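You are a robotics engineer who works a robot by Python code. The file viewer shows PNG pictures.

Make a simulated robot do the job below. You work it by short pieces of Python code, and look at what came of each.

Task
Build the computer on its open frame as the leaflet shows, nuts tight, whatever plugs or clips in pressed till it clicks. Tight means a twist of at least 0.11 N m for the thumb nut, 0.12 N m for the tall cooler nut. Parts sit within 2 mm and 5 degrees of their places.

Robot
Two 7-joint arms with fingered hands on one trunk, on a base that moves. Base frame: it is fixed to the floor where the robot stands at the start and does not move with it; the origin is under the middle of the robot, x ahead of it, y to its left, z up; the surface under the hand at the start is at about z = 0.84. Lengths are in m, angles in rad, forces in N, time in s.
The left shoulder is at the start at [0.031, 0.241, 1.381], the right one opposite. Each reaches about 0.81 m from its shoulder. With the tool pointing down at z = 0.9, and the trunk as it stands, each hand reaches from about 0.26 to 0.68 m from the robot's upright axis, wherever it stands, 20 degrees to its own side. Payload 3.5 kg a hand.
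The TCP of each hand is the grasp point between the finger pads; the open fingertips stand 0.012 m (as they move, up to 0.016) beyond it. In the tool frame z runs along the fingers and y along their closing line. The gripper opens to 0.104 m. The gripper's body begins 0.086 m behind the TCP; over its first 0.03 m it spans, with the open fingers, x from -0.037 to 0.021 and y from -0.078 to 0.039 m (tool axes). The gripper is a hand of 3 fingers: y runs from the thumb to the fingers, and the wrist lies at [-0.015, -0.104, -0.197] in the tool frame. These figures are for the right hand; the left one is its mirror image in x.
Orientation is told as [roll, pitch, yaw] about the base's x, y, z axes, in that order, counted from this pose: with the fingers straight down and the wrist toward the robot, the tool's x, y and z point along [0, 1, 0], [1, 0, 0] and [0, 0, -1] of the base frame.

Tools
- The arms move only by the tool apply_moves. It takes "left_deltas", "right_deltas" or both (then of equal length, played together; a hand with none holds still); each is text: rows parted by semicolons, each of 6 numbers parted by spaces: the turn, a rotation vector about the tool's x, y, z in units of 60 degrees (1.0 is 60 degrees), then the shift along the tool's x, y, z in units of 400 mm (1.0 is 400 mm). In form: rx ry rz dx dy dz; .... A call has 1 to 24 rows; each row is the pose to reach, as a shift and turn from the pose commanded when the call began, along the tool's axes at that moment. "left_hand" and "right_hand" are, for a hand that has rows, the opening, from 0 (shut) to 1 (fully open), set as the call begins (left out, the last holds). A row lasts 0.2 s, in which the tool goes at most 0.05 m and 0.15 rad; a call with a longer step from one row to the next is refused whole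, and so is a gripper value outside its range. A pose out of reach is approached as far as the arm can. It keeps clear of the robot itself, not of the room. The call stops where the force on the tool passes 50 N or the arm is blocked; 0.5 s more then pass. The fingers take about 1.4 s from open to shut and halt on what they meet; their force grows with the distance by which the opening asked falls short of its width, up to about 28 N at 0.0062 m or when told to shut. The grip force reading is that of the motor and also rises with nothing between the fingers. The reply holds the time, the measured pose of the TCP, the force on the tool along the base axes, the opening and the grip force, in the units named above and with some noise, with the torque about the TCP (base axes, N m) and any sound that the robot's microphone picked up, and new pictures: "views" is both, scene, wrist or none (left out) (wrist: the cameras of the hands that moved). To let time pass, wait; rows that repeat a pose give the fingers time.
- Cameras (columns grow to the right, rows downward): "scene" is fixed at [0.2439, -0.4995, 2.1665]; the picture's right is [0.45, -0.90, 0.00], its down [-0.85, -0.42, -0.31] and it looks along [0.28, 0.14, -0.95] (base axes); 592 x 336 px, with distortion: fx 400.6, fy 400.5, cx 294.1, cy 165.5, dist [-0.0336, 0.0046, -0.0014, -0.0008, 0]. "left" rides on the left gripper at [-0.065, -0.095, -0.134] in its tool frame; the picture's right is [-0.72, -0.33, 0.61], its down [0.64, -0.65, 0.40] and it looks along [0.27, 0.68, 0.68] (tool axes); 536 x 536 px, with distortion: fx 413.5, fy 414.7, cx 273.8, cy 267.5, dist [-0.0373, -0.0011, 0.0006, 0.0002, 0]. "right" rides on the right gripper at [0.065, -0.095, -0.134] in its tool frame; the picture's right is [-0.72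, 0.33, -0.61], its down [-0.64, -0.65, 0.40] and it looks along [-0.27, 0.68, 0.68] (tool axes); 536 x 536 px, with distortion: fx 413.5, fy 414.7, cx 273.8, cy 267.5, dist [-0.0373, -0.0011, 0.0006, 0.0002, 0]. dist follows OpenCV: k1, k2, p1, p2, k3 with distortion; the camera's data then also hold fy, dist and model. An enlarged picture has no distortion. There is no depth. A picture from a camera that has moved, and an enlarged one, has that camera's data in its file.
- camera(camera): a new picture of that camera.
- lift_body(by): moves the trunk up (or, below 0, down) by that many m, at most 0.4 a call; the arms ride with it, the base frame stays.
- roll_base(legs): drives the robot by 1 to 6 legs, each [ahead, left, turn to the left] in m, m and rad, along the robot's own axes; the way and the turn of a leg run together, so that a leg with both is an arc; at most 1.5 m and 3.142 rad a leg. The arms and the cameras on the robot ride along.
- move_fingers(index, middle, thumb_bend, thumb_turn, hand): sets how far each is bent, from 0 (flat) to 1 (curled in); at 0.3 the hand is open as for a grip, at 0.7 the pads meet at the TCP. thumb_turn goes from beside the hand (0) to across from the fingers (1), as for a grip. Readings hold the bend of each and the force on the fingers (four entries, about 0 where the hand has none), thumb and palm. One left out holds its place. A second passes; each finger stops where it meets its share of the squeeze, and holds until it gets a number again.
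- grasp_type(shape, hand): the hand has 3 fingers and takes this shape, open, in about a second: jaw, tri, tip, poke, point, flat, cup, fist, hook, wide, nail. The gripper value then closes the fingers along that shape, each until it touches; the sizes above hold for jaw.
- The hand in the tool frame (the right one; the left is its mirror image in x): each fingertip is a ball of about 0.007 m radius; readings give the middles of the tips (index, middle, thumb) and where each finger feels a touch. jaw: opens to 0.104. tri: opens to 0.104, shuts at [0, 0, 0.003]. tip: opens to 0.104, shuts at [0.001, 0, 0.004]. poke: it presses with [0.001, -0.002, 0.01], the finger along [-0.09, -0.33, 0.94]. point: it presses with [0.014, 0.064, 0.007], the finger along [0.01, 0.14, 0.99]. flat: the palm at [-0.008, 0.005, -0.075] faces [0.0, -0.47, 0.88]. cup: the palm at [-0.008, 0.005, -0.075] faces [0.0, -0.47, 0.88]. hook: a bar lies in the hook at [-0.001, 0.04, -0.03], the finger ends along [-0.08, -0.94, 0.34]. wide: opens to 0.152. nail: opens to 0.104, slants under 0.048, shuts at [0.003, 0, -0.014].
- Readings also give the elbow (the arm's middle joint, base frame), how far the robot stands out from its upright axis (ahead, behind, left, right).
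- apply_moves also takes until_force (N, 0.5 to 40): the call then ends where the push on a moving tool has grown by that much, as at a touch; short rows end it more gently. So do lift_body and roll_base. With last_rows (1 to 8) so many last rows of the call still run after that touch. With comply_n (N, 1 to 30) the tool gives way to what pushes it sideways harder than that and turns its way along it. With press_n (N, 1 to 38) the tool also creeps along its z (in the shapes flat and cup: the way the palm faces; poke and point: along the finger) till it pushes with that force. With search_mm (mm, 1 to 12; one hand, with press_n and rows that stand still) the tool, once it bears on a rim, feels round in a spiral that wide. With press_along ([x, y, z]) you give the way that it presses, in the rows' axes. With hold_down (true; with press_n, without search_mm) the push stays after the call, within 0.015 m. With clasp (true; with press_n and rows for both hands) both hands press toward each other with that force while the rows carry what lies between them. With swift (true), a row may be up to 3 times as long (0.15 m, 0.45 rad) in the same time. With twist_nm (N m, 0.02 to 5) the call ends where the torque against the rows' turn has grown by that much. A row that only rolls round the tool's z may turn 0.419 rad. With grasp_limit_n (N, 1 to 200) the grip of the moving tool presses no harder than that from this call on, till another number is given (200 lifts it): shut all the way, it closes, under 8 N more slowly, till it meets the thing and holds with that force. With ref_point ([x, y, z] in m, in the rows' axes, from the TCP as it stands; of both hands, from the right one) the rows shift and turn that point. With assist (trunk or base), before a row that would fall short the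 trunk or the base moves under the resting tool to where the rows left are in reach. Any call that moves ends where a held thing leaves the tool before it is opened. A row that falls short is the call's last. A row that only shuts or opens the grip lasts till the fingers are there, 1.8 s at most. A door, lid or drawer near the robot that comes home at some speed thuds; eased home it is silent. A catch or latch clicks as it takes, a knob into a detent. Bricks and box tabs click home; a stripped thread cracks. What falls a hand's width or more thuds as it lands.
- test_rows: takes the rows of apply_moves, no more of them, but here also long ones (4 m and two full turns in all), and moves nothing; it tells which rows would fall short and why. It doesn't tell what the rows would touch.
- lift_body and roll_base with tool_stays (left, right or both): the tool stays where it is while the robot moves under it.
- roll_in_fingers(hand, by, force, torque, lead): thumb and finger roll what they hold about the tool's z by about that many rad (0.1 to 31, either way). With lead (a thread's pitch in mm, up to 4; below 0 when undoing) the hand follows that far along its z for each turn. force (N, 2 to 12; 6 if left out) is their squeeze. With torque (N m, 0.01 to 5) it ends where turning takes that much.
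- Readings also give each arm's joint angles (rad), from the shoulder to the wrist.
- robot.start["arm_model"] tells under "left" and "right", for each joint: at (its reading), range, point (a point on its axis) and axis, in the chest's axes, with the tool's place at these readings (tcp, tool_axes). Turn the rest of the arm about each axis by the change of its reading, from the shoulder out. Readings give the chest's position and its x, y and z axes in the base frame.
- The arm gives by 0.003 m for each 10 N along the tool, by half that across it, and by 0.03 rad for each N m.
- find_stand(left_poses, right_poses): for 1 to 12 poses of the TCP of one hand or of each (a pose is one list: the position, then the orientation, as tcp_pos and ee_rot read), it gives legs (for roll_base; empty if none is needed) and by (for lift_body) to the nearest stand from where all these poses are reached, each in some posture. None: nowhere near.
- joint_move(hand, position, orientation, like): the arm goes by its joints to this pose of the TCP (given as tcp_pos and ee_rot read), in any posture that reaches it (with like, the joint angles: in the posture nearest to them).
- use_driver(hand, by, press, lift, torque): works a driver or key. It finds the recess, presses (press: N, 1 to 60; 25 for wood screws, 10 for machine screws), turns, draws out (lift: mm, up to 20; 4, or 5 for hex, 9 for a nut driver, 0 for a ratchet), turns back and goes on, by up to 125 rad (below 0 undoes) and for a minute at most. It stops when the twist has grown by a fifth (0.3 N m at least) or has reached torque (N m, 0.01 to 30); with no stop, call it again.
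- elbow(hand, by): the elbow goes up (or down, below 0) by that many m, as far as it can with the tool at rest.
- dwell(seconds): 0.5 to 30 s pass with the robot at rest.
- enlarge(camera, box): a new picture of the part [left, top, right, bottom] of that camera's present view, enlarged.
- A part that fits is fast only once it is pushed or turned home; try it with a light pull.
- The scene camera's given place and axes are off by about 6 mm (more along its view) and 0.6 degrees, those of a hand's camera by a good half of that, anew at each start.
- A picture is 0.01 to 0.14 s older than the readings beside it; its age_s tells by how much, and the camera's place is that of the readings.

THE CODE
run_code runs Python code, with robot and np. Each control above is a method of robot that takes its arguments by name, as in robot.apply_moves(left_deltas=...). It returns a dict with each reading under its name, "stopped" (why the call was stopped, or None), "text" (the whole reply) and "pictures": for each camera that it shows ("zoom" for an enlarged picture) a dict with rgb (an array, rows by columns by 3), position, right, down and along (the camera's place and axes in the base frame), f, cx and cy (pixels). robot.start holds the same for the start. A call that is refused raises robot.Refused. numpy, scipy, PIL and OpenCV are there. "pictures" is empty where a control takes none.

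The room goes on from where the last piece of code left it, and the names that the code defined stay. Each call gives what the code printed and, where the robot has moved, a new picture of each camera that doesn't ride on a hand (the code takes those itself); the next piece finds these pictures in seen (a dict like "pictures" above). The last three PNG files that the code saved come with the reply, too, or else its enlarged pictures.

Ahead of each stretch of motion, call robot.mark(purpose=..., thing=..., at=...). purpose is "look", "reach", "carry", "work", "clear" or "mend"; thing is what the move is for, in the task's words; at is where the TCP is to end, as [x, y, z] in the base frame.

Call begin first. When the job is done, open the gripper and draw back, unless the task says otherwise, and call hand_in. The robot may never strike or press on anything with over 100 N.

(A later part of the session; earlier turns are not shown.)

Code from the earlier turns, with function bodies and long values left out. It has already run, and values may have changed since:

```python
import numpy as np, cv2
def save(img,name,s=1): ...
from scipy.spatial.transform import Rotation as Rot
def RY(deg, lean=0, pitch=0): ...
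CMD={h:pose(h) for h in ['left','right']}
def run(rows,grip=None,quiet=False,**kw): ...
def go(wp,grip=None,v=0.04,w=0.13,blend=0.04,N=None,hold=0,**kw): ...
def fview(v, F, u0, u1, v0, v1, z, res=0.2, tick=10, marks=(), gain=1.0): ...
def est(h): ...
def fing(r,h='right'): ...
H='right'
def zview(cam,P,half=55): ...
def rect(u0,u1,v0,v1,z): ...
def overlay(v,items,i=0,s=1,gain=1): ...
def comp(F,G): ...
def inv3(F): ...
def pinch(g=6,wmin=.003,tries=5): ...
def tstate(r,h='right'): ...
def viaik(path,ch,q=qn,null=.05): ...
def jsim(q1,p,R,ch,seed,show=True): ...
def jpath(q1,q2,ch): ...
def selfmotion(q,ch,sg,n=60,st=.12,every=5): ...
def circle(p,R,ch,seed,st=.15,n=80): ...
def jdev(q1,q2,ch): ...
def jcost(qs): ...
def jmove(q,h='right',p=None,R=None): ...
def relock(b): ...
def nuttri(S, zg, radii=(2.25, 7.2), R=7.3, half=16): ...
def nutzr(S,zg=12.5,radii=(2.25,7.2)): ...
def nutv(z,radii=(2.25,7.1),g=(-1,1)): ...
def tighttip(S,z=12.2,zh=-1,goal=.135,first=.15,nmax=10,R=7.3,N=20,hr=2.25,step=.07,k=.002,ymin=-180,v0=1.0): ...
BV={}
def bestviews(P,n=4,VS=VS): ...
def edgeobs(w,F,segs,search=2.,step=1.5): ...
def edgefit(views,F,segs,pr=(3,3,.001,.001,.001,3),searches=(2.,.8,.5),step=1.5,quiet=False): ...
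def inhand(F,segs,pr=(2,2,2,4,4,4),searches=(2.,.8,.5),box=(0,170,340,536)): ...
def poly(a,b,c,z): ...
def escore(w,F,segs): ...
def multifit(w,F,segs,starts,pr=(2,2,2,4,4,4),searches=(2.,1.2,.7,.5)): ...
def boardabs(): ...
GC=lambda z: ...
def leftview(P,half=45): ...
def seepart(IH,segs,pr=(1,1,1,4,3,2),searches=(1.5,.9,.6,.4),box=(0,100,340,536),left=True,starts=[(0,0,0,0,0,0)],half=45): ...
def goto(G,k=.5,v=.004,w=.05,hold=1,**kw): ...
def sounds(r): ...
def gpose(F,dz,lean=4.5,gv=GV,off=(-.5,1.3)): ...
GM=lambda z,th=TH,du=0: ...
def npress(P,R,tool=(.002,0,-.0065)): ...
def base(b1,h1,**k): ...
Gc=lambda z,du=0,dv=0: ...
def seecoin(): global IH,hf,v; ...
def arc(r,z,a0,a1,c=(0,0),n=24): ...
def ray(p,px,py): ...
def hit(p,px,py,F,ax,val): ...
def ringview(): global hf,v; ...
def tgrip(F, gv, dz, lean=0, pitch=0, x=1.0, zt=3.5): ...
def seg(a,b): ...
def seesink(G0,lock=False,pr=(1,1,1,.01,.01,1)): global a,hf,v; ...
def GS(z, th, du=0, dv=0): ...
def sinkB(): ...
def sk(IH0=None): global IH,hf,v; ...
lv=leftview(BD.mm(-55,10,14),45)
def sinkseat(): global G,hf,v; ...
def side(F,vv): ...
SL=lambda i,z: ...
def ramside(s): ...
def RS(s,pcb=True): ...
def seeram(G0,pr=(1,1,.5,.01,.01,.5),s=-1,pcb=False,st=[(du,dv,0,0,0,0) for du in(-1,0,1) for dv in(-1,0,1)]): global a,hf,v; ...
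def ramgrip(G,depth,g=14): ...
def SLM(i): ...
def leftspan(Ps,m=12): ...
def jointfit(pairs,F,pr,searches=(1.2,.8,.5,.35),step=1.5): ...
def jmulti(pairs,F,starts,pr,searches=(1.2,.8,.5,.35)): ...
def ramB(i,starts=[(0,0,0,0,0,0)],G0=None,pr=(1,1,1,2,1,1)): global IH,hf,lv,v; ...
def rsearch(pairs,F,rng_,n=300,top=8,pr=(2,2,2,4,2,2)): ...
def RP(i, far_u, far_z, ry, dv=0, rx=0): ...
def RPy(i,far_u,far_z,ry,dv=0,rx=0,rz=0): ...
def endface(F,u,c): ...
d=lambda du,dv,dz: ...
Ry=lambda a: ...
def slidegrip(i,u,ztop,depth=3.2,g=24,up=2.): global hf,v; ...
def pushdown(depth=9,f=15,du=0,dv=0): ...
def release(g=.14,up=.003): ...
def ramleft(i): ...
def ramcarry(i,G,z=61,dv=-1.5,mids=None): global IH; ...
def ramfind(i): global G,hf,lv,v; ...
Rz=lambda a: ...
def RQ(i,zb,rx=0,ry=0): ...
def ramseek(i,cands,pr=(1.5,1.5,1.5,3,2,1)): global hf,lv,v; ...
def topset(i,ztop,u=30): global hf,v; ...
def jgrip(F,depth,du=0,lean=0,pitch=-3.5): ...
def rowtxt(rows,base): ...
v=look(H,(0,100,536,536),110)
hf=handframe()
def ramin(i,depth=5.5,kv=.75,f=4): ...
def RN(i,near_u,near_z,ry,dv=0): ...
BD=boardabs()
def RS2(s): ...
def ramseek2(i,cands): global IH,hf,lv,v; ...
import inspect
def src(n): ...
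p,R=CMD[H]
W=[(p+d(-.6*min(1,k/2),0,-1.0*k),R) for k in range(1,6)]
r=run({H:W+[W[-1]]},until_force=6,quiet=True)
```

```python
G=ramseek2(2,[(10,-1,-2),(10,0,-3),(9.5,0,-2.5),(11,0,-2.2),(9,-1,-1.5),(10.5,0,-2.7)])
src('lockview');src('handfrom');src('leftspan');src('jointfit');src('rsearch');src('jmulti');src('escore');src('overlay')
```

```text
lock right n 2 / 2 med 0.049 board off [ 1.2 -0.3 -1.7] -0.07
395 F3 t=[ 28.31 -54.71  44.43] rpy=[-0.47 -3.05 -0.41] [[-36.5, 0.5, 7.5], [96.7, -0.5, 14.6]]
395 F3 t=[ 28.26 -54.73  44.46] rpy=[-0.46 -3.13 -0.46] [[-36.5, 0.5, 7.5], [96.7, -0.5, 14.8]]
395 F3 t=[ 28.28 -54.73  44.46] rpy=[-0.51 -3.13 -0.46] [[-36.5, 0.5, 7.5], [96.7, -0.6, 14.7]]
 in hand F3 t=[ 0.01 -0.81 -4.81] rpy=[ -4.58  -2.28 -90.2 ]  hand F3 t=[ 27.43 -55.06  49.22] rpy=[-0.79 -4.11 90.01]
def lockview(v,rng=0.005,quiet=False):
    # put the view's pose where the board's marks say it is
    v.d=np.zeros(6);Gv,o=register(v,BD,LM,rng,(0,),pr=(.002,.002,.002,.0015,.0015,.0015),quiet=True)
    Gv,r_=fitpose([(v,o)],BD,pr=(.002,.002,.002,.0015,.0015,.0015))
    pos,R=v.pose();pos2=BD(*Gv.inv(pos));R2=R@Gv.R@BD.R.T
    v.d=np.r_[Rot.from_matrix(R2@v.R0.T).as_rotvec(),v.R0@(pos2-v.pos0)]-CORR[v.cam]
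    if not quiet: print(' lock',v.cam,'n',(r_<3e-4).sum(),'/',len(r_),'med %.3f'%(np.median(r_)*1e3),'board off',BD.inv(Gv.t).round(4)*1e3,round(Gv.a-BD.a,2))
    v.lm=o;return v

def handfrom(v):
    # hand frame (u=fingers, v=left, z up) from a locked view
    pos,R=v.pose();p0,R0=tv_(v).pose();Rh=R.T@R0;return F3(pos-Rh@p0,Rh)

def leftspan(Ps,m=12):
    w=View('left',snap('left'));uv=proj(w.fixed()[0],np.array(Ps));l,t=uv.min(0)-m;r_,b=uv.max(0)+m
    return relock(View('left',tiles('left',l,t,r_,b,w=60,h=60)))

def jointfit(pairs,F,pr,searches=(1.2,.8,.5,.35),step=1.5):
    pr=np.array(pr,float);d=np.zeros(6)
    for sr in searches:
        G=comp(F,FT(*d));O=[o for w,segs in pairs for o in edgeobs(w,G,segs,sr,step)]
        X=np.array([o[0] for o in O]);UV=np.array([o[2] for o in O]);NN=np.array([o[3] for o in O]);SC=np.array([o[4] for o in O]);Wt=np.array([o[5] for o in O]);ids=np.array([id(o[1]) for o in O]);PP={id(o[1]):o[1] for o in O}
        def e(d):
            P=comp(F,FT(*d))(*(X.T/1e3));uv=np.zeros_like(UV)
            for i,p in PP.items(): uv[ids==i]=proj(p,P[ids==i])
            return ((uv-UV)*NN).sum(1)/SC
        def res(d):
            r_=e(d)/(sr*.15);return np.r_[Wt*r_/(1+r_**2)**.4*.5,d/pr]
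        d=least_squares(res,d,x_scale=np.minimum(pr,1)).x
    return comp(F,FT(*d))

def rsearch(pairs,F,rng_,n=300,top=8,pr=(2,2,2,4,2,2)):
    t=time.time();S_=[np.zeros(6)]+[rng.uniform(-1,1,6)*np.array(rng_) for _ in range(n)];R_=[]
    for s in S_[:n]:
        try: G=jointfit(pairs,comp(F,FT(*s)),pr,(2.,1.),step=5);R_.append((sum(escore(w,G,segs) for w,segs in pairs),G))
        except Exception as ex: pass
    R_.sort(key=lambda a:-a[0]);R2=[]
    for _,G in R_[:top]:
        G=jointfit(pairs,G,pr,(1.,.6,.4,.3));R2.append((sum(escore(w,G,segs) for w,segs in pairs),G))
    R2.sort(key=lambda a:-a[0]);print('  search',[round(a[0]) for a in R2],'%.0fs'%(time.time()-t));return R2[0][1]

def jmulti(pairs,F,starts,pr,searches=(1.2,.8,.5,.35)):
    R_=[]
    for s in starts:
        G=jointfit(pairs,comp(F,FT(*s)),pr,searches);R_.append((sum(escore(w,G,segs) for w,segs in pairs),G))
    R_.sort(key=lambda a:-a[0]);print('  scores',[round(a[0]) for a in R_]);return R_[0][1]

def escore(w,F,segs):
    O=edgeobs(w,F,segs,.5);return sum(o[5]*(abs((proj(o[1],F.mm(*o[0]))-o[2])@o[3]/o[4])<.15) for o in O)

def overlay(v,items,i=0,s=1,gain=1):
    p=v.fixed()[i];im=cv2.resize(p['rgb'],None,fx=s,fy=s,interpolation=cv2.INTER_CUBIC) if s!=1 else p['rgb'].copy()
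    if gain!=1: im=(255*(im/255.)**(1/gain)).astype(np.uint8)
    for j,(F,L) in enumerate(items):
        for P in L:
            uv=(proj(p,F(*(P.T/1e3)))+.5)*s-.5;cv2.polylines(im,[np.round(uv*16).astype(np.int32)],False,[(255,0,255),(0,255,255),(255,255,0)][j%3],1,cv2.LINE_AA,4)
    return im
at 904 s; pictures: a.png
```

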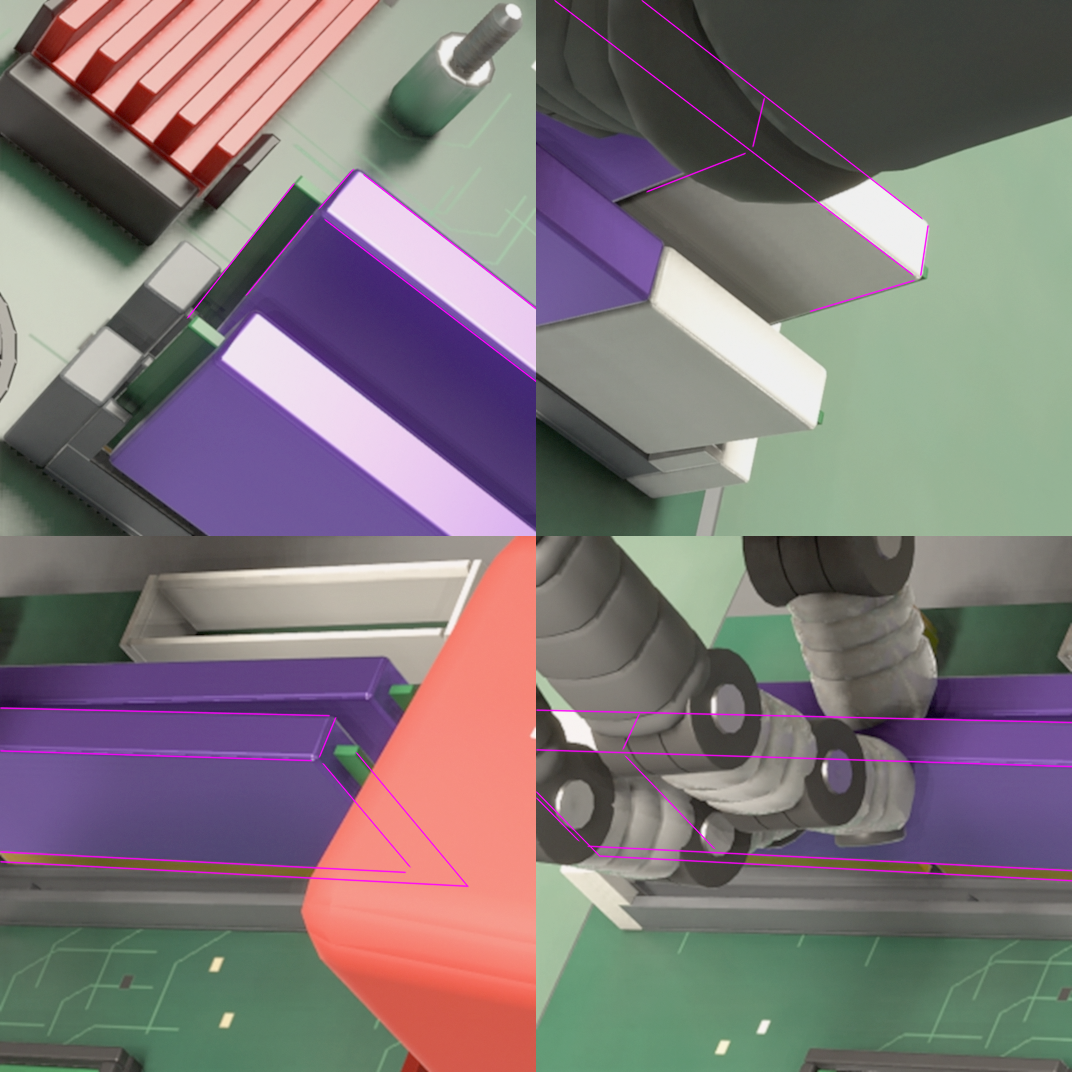

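```python
P=BD.mm(97,-55,15)
a=zview('left',P,14);b=zview(H,P,45);c=zview('scene',P,10)
a.pos0,a.R0,a.d=lv.pos0,lv.R0,lv.d;b.d=v.d
L=[(G,RS(1)),(BD,[seg((97,-55-4,15),(97,-55+4,15)),seg((97-3,-55,15),(97+3,-55,15))])]
save(np.hstack([overlay(a,L,gain=1.5),overlay(b,L,gain=1.5)]),'a.png');save(overlay(c,[],gain=1.3),'b.png')
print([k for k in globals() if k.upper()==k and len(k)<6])
```

```text
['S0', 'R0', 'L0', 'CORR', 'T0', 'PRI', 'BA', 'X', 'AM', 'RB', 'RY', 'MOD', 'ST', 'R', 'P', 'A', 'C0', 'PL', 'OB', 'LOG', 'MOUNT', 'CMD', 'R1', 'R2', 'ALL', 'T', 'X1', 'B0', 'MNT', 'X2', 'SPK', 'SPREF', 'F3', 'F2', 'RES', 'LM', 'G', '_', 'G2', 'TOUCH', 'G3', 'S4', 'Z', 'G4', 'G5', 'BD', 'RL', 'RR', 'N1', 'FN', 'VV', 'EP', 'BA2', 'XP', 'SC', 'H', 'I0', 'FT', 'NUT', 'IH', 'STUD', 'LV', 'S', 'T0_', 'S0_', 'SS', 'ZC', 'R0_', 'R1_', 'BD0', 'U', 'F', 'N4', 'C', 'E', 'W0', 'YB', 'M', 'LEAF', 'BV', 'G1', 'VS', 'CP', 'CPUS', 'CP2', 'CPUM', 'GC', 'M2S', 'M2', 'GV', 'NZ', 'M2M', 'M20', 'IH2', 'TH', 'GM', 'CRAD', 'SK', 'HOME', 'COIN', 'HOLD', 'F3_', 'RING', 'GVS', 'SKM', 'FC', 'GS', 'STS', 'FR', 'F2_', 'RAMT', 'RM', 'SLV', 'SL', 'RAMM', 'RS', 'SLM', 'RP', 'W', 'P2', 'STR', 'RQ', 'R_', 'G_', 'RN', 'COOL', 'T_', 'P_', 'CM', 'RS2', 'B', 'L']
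at 904 s; pictures: a.png, b.png
```

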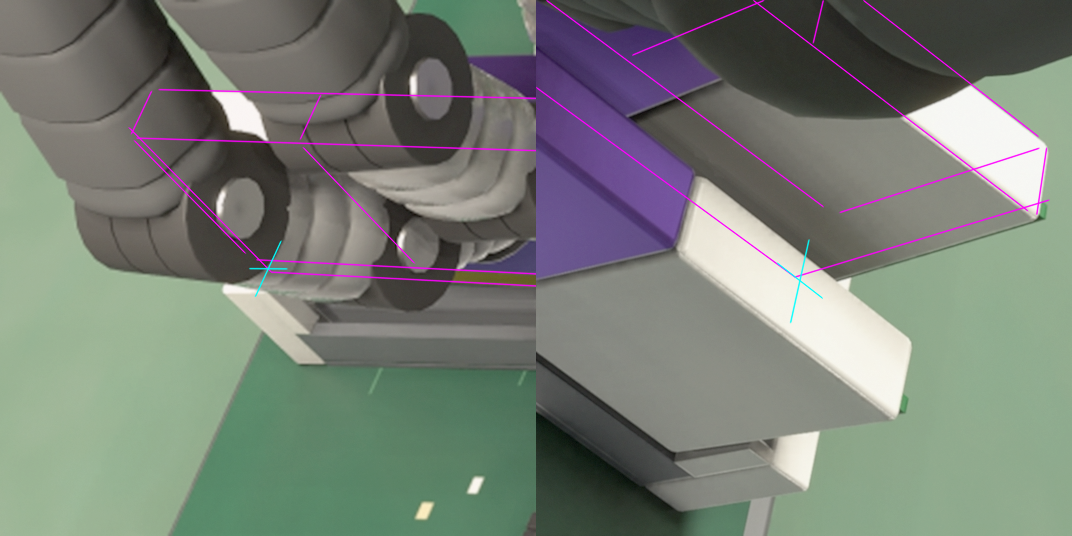

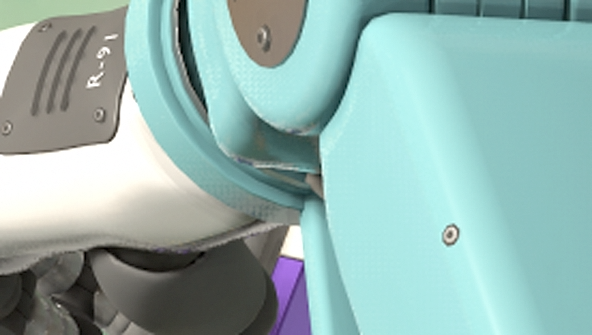

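```python
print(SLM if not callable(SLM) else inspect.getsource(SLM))
o=[]
for k,(vv,Fb) in BV.items():
    o.append(np.vstack([fview(vv,Fb,88,106,-64,-46,15,.06,2,gain=1.5),fview(vv,Fb,-46,-28,-64,-46,15,.06,2,gain=1.5)]))
save(np.hstack(o),'a.png')
a=zview(H,BD.mm(-38,-55,15),22);a.d=v.d
save(np.hstack([overlay(a,[(G,RS(-1))],gain=1.6),fview(a,BD,-46,-28,-64,-46,15,18/536,2,gain=1.5)]),'b.png')
```

```text
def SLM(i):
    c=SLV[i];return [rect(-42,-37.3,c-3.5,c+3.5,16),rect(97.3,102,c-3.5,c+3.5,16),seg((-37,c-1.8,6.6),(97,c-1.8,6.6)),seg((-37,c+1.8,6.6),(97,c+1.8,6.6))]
at 904 s; pictures: a.png, b.png
```

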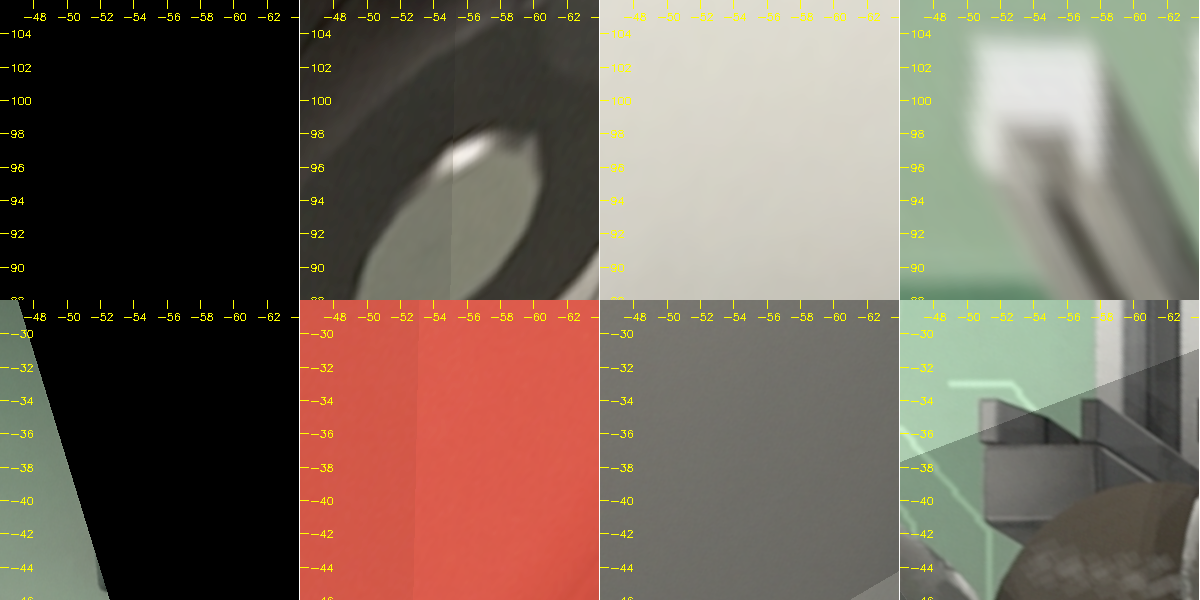

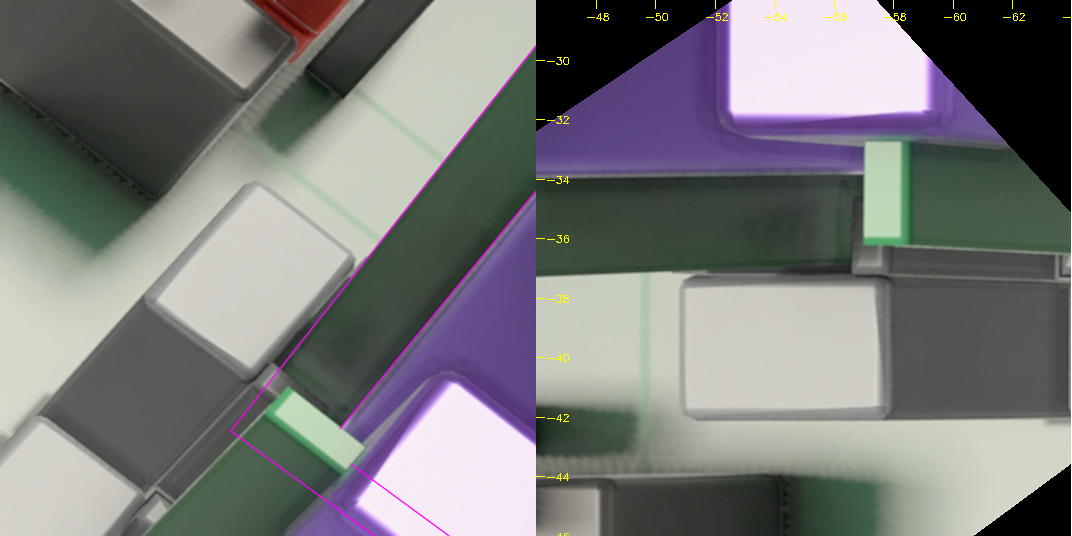

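```python
p,R=CMD[H]
W=[(p+d(-.3*k/3,0,-.3*k/3),Rz(1.3*k/3)@R) for k in range(1,4)]
r=run({H:W+[W[-1]]},until_force=4,quiet=True);tstate(r)
CAND=[(11,0,-3),(10,0,-2),(9,0,-1),(8,0,0),(7.5,0,-.5),(9.5,0,-2.5),(8.5,0,-1.5),(6.5,0,0)]
G=ramseek2(2,CAND)
```

```text
t 904.9 None yaw 104.0 T [0.03, 0.0, -0.02] F [-1.1, -0.2, 2.9] w 0.0013 [4.6, 3.4, 0.0, 0.0, 8.0, 0.0] [[5.6, 4.1, 3.4], [-10.9, 3.4, 4.4], [0.4, -3.8, 4.7]] {}
 lock right n 2 / 2 med 0.075 board off [ 0.4  0.7 -1.3] -0.09
416 F3 t=[ 28.17 -54.87  44.11] rpy=[-0.28 -3.24 -0.37] [[-36.5, 0.4, 7.0], [96.6, -0.5, 14.5]]
415 F3 t=[ 28.2  -54.86  44.09] rpy=[-0.3  -3.2  -0.34] [[-36.5, 0.3, 7.0], [96.6, -0.4, 14.5]]
414 F3 t=[ 28.17 -54.88  44.14] rpy=[-0.28 -3.28 -0.39] [[-36.5, 0.4, 7.0], [96.6, -0.5, 14.6]]
 in hand F3 t=[-0.3  -1.23 -4.47] rpy=[ -4.88  -2.39 -91.27]  hand F3 t=[ 26.87 -54.95  48.57] rpy=[-0.97 -4.58 91.16]
at 905 s; pictures: scene, a.png
```

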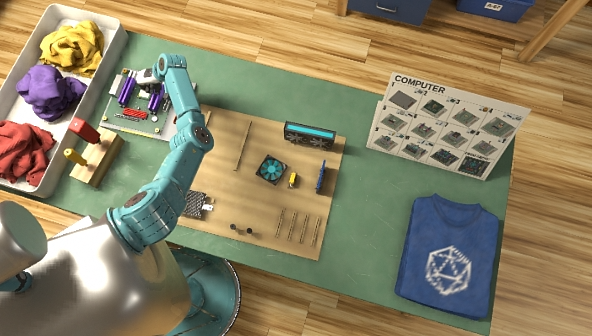

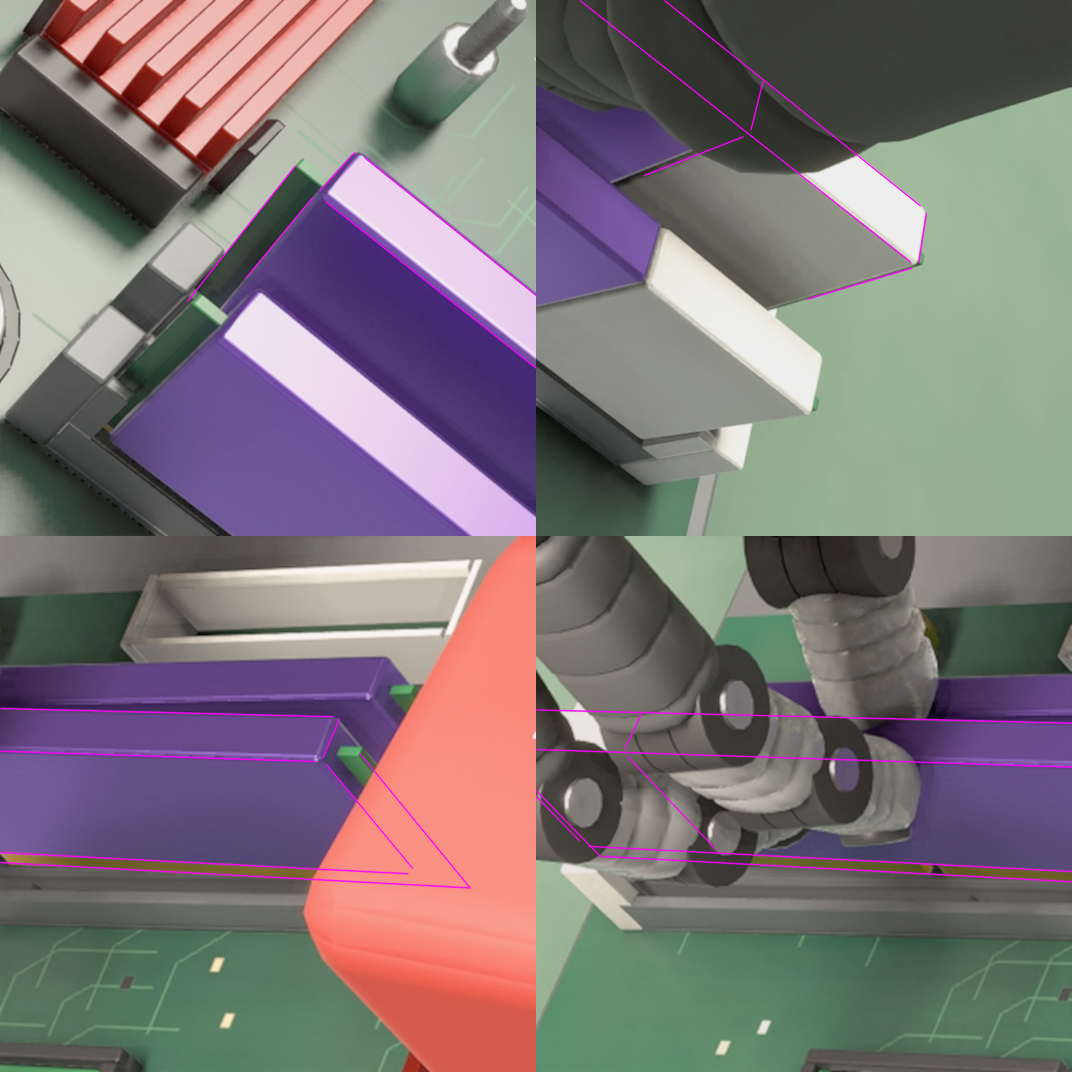

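```python
GN=RQ(3,.7)
top=lambda s:[seg((-62.5,3.4,-.05),(62.5,3.4,-.05)),seg((-62.5,-3.4,-.05),(62.5,-3.4,-.05))]+[seg((e*63.5,-3,0),(e*63.5,3,0)) for e in(-1,1)]
TW=[]
for c in (-55,-68):
    for e in (-1,1):
        u0=30+e*67.3;u1=30+e*72
        TW+=[rect(min(u0,u1),max(u0,u1),c-3.5,c+3.5,16)]
        for s in(-1,1): TW+=[np.array([[u0,c+s*3.5,16],[30+e*64.2,c+s*3.5,16],[30+e*64.2,c+s*3.5,7]])]
o=[]
for cam,w,Ps,h_ in((H,v,[(92,-62,28),(-36,-60,20)],(38,38)),('left',lv,[(90,-55,14),(60,-55,14)],(9,9))):
    for P_,hh in zip(Ps,h_):
        z=zview(cam,BD.mm(*P_),hh);z.pos0,z.R0,z.d=(w.pos0,w.R0,w.d);o.append(overlay(z,[(G,RS(-1 if cam==H else 1)),(GN,RS(-1) if cam==H else []),(BD,TW)],gain=1.5))
save(np.vstack([np.hstack(o[:2]),np.hstack(o[2:])]),'a.png')
```

```text
at 905 s; pictures: a.png
```

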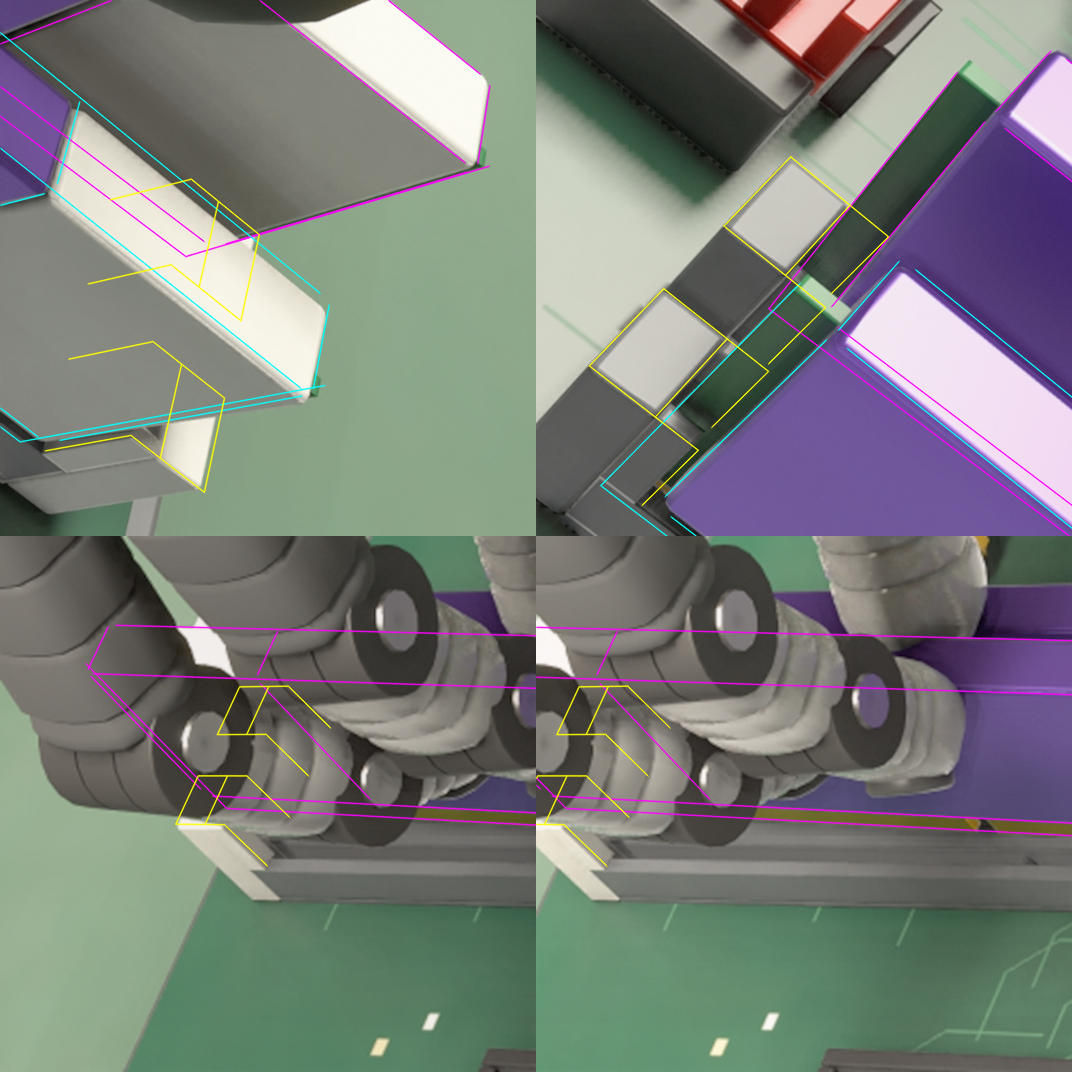

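```python
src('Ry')
p,R=CMD[H]
Rv=lambda a:Rot.from_rotvec(BD.R[:,1]*np.radians(a)).as_matrix()
W=[(p+d(0.2*k/4,0.6*k/4,2.2*k/4),Rz(1.2*k/4)@Rv(3.5*k/4)@R) for k in range(1,5)]
r=run({H:W+[W[-1]]},quiet=True);tstate(r)
CAND=[(11,0,-3),(10,0,-2),(9,0,-1),(8,0,0),(12,0,-2),(9.5,0,-2.5),(11,0,-1),(11,0,0),(12,0,-3)]
G=ramseek2(2,CAND)
```

```text
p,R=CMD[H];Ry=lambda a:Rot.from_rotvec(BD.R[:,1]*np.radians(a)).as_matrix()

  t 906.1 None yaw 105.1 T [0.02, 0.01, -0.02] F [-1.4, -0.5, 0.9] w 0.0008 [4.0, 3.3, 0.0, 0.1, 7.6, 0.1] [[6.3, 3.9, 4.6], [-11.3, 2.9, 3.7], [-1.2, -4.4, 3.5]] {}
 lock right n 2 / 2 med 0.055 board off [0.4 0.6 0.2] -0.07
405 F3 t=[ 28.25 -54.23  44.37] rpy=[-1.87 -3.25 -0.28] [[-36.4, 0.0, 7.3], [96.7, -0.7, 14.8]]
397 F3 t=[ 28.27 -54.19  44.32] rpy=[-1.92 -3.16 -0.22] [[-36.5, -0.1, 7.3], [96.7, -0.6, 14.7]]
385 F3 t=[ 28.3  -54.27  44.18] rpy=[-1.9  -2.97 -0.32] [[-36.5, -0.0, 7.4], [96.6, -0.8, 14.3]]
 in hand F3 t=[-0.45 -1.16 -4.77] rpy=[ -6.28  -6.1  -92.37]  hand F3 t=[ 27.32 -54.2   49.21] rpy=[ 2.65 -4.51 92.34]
at 906 s; pictures: scene, a.png
```

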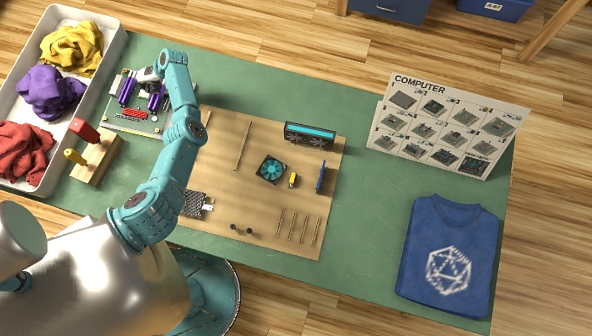

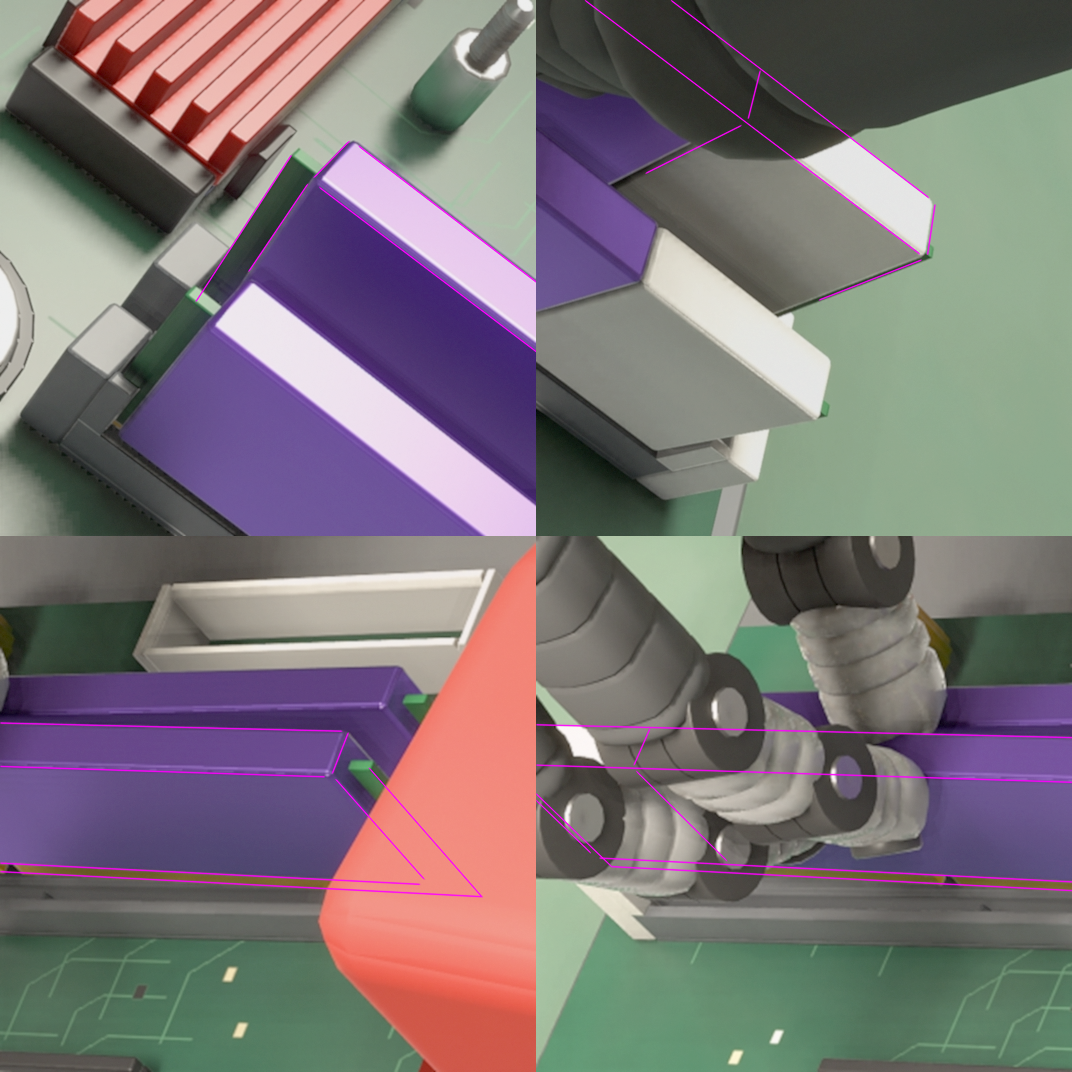

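```python
p,R=CMD[H]
W=[(p+d(-.1*k,.8*k,-.1*k),R) for k in range(1,5)]
r=run({H:W+[W[-1]]},until_force=2.5,quiet=True);tstate(r)
CAND=[(z,rx,ry) for z,ry in((11,-3),(10,-2),(9,-1),(8,0),(9.5,-2.5)) for rx in(-3,-5)]
G=ramseek2(2,CAND)
```

```text
t 907.2 None yaw 105.1 T [0.01, 0.01, -0.01] F [-3.1, -0.6, 2.6] w 0.0008 [3.8, 3.6, 0.0, 0.1, 8.2, 0.0] [[5.5, 4.3, 5.1], [-10.6, 2.9, 3.1], [-0.2, -4.3, 4.2]] {}
 lock right n 2 / 2 med 0.053 board off [-0.   0.3  0.2] -0.07
384 F3 t=[ 28.28 -51.57  44.12] rpy=[-5.65 -3.15  0.09] [[-36.5, 0.0, 7.3], [96.7, 0.2, 14.6]]
368 F3 t=[ 28.25 -51.6   44.18] rpy=[-5.64 -3.28  0.02] [[-36.4, 0.1, 7.2], [96.7, 0.1, 14.8]]
356 F3 t=[ 28.22 -51.72  44.38] rpy=[-5.14 -3.39 -0.09] [[-36.4, 0.4, 7.2], [96.7, 0.2, 15.1]]
 in hand F3 t=[-0.34 -1.04 -4.79] rpy=[-10.    -5.96 -92.  ]  hand F3 t=[ 27.46 -51.64  48.96] rpy=[ 2.64 -4.44 92.33]
at 907 s; pictures: scene, a.png
```

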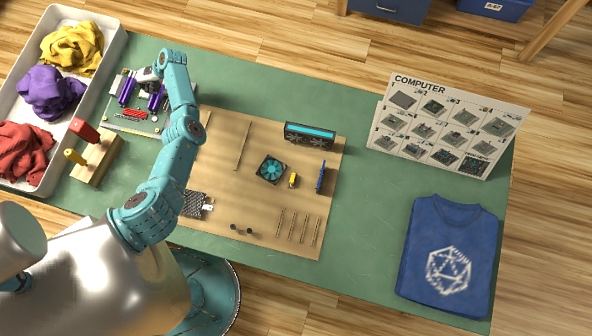

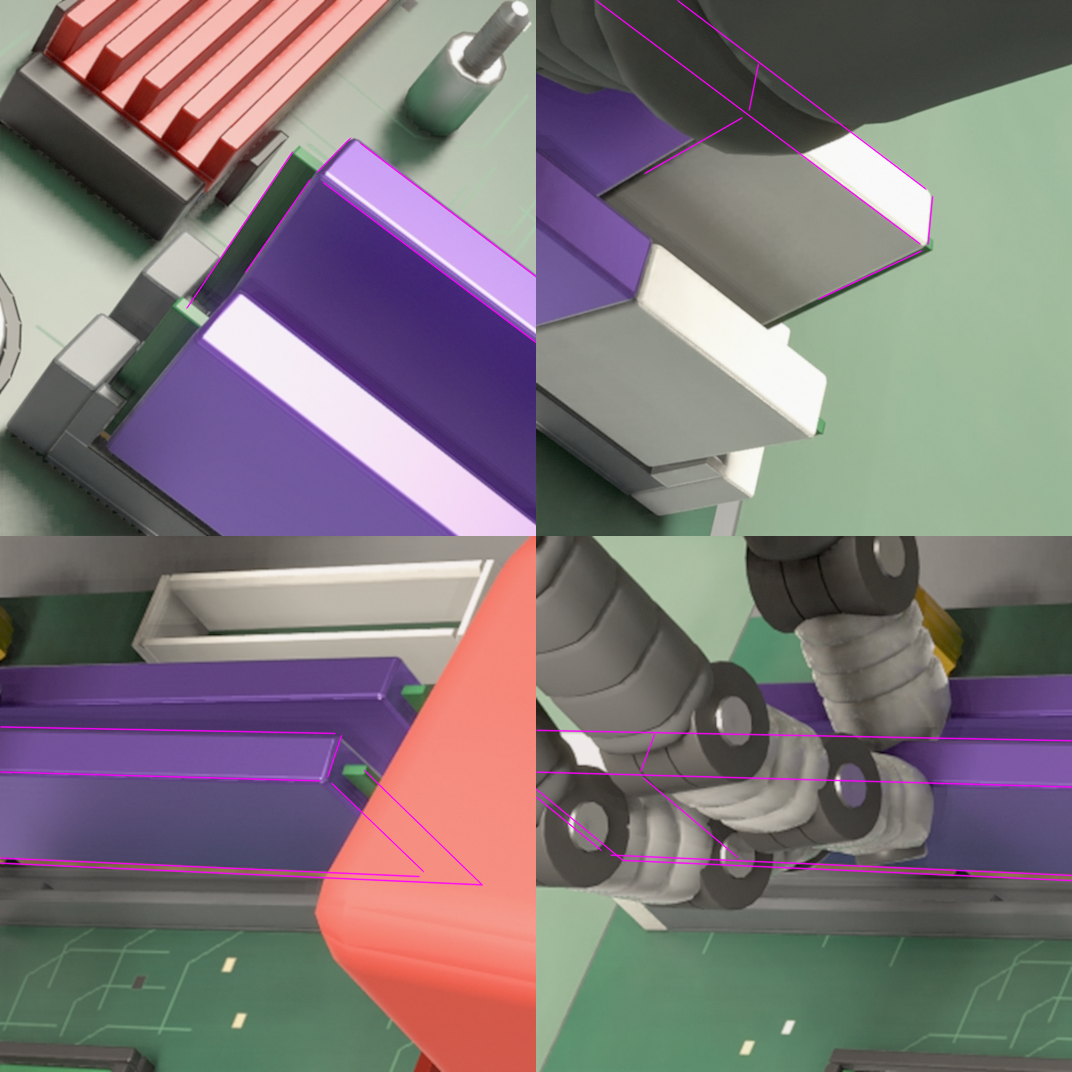

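```python
p,R=CMD[H]
Rt=RY(BD.a+90.3,0,-4)
dR=Rot.from_matrix(Rz(-2.2)@Rv(-2.5))
W=[(p+d(-1.0*k/4,-3.3*k/4,-.2*k/4),Rot.from_rotvec(dR.as_rotvec()*k/4).as_matrix()@R) for k in range(1,5)]
r=run({H:W+[W[-1]]*2},quiet=True);tstate(r)
CAND=[(z,rx,ry) for z,ry in((11,-3),(10,-2),(9,-1),(8,0),(9.5,-2.5),(7,0),(6,0)) for rx in(0,)]
G=ramseek2(2,CAND)
```

```text
t 908.5 None yaw 102.9 T [0.0, 0.01, -0.04] F [-0.3, 0.5, 1.9] w 0.0007 [5.0, 3.5, 0.1, 0.0, 7.9, 0.1] [[5.9, 3.0, 5.0], [-12.2, 2.8, 4.4], [-1.3, -4.3, 4.0]] {}
 lock right n 2 / 2 med 0.072 board off [ 1.   1.2 -0.1] -0.1
411 F3 t=[ 28.14 -54.12  44.2 ] rpy=[-1.95 -3.26 -0.18] [[-36.5, -0.1, 7.1], [96.6, -0.5, 14.7]]
411 F3 t=[ 28.16 -54.09  44.15] rpy=[-2.02 -3.22 -0.16] [[-36.5, -0.1, 7.1], [96.6, -0.5, 14.6]]
411 F3 t=[ 28.17 -54.08  44.13] rpy=[-2.07 -3.2  -0.15] [[-36.5, -0.1, 7.1], [96.6, -0.5, 14.5]]
 in hand F3 t=[-0.67 -1.87 -4.67] rpy=[ -5.96  -3.64 -90.04]  hand F3 t=[ 26.3  -53.79  48.91] rpy=[ 0.37 -4.01 90.09]
at 909 s; pictures: scene, a.png
```

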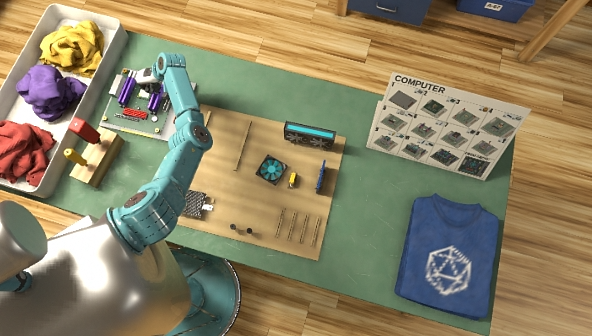

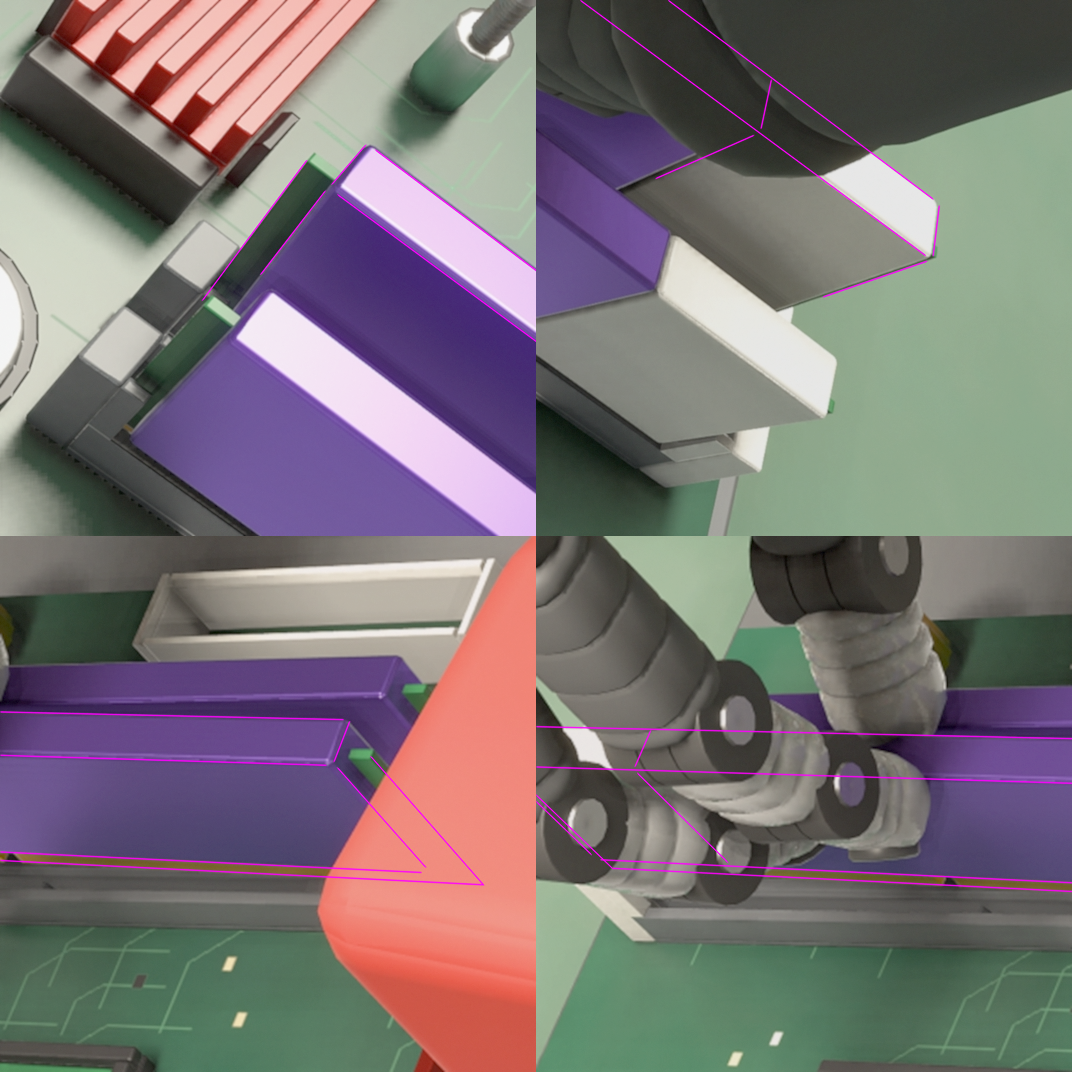

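```python
p,R=CMD[H];h_=comp(inv3(BD),hf).t*1e3;lag=est(H)[0]-p;print(h_,lag*1e3)
up=47.5+13.4+2.5-h_[2]
r=run({H:[(p+d(0,0,up*.15),R),(p+d(2,0,up*.6),R),(p+d(8,-1,up),R)]},grip={H:.07},grasp_limit_n=200,quiet=True);tstate(r)
P=p+d(60-h_[0],-57.2-h_[1],up)
r=go({H:[(P,R)]},grip={H:0},v=.012,hold=1,quiet=True);tstate(r);fing(r)
G=ramseek2(2,[(z,rx,ry) for z,ry in((11,-3),(9,-1),(7.5,0)) for rx in(0,-3)])
```

```text
[ 26.3029 -53.7866  48.9077] [-0.3159 -0.428  -0.1271]
  t 909.6 None yaw 103.0 T [0.0, -0.06, 0.02] F [0.4, 0.0, -0.5] w 0.0067 [0.0, 0.0, 0.1, 0.0, 0.0, 0.0] [] {}
  t 910.7 None yaw 103.0 T [-0.01, -0.02, 0.0] F [-0.6, 1.4, -0.2] w 0.0 [0.0, 0.0, 0.1, 0.0, 0.1, 0.1] [] {}
    [0.71, 0.72, 0.72, 1.0] [[0.0065, 0.0033, 0.004], [-0.0104, 0.0009, 0.0018], [-0.0007, -0.0016, 0.0002]] [0.0, 0.0, 0.1, 0.0, 0.1, 0.1] None
 lock right n 10 / 10 med 0.026 board off [ 0.9 -0.3 -1.3] -0.08
423 F3 t=[ 27.93 -55.44  44.94] rpy=[ 1.02 -3.23 -0.21] [[-36.7, 0.4, 7.8], [96.4, -0.1, 15.4]]
294 F3 t=[ 28.02 -54.9   44.06] rpy=[-1.09 -3.33 -0.25] [[-36.6, -0.3, 6.9], [96.5, -0.8, 14.6]]
254 F3 t=[ 28.25 -55.22  43.64] rpy=[ 0.34 -1.67  0.18] [[-37.4, -0.2, 8.3], [95.9, 0.2, 12.2]]
 in hand F3 t=[  2.09  32.47 -18.13] rpy=[ -3.18  -3.33 -90.19]  hand F3 t=[ 60.44 -58.72  62.83] rpy=[ 0.07 -4.19 90.22]
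at 911 s; pictures: scene, a.png
```

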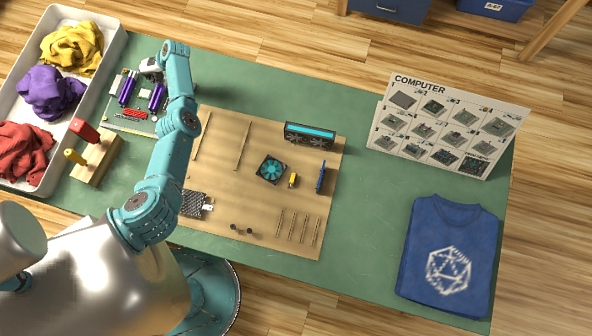

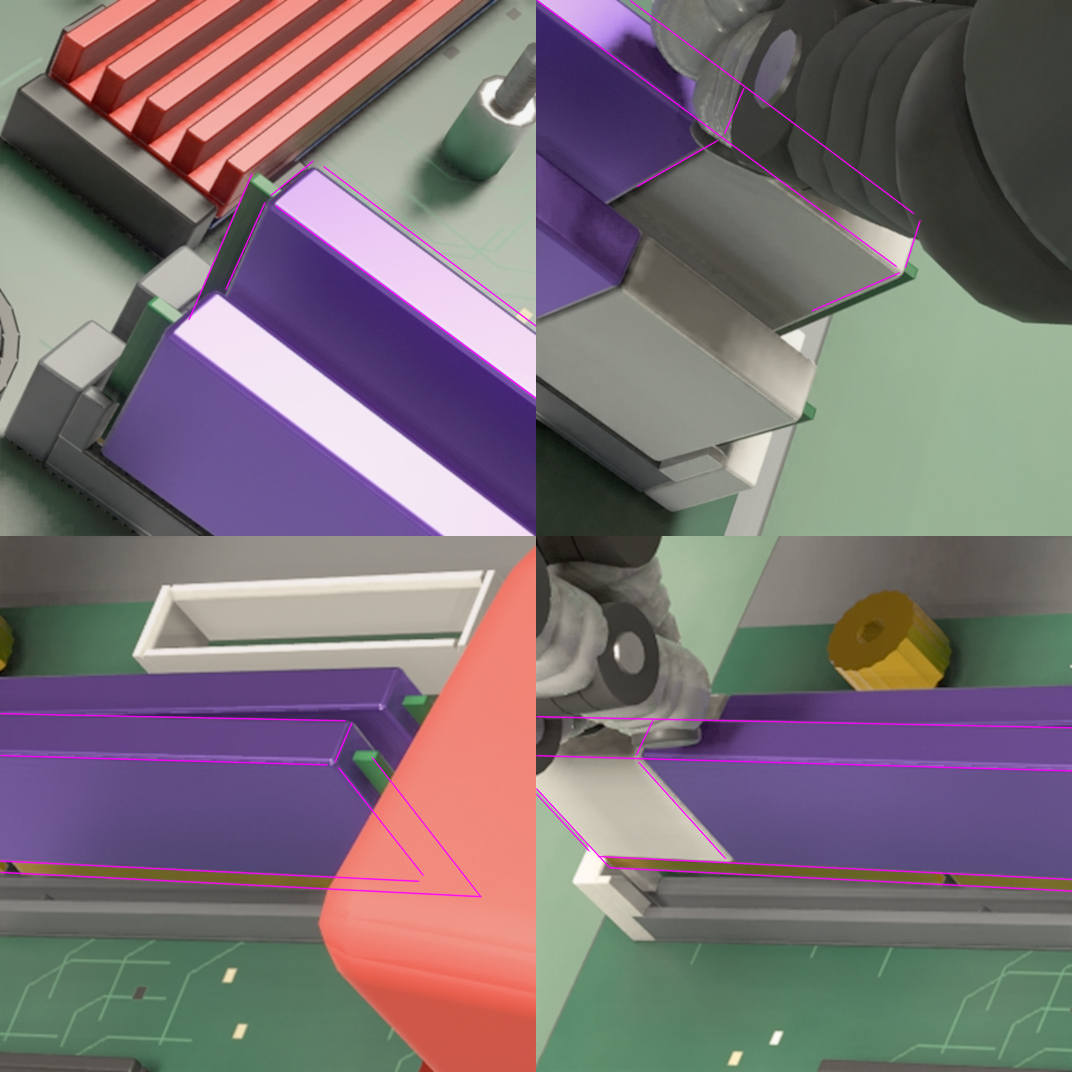

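```python
P=BD.mm(94,-55,14)
a=zview('left',P,7);b=zview(H,BD.mm(97,-57,22),25)
a.pos0,a.R0,a.d=lv.pos0,lv.R0,lv.d;b.d=v.d
L=[(G,RS(1)),(BD,TW)]
save(np.vstack([np.hstack([overlay(a,[],gain=1.3),overlay(a,L,gain=1.3)]),np.hstack([overlay(b,[],gain=1.3),overlay(b,[(G,RS(-1)),(BD,TW)],gain=1.3)])]),'a.png')
```

```text
at 911 s; pictures: a.png
```

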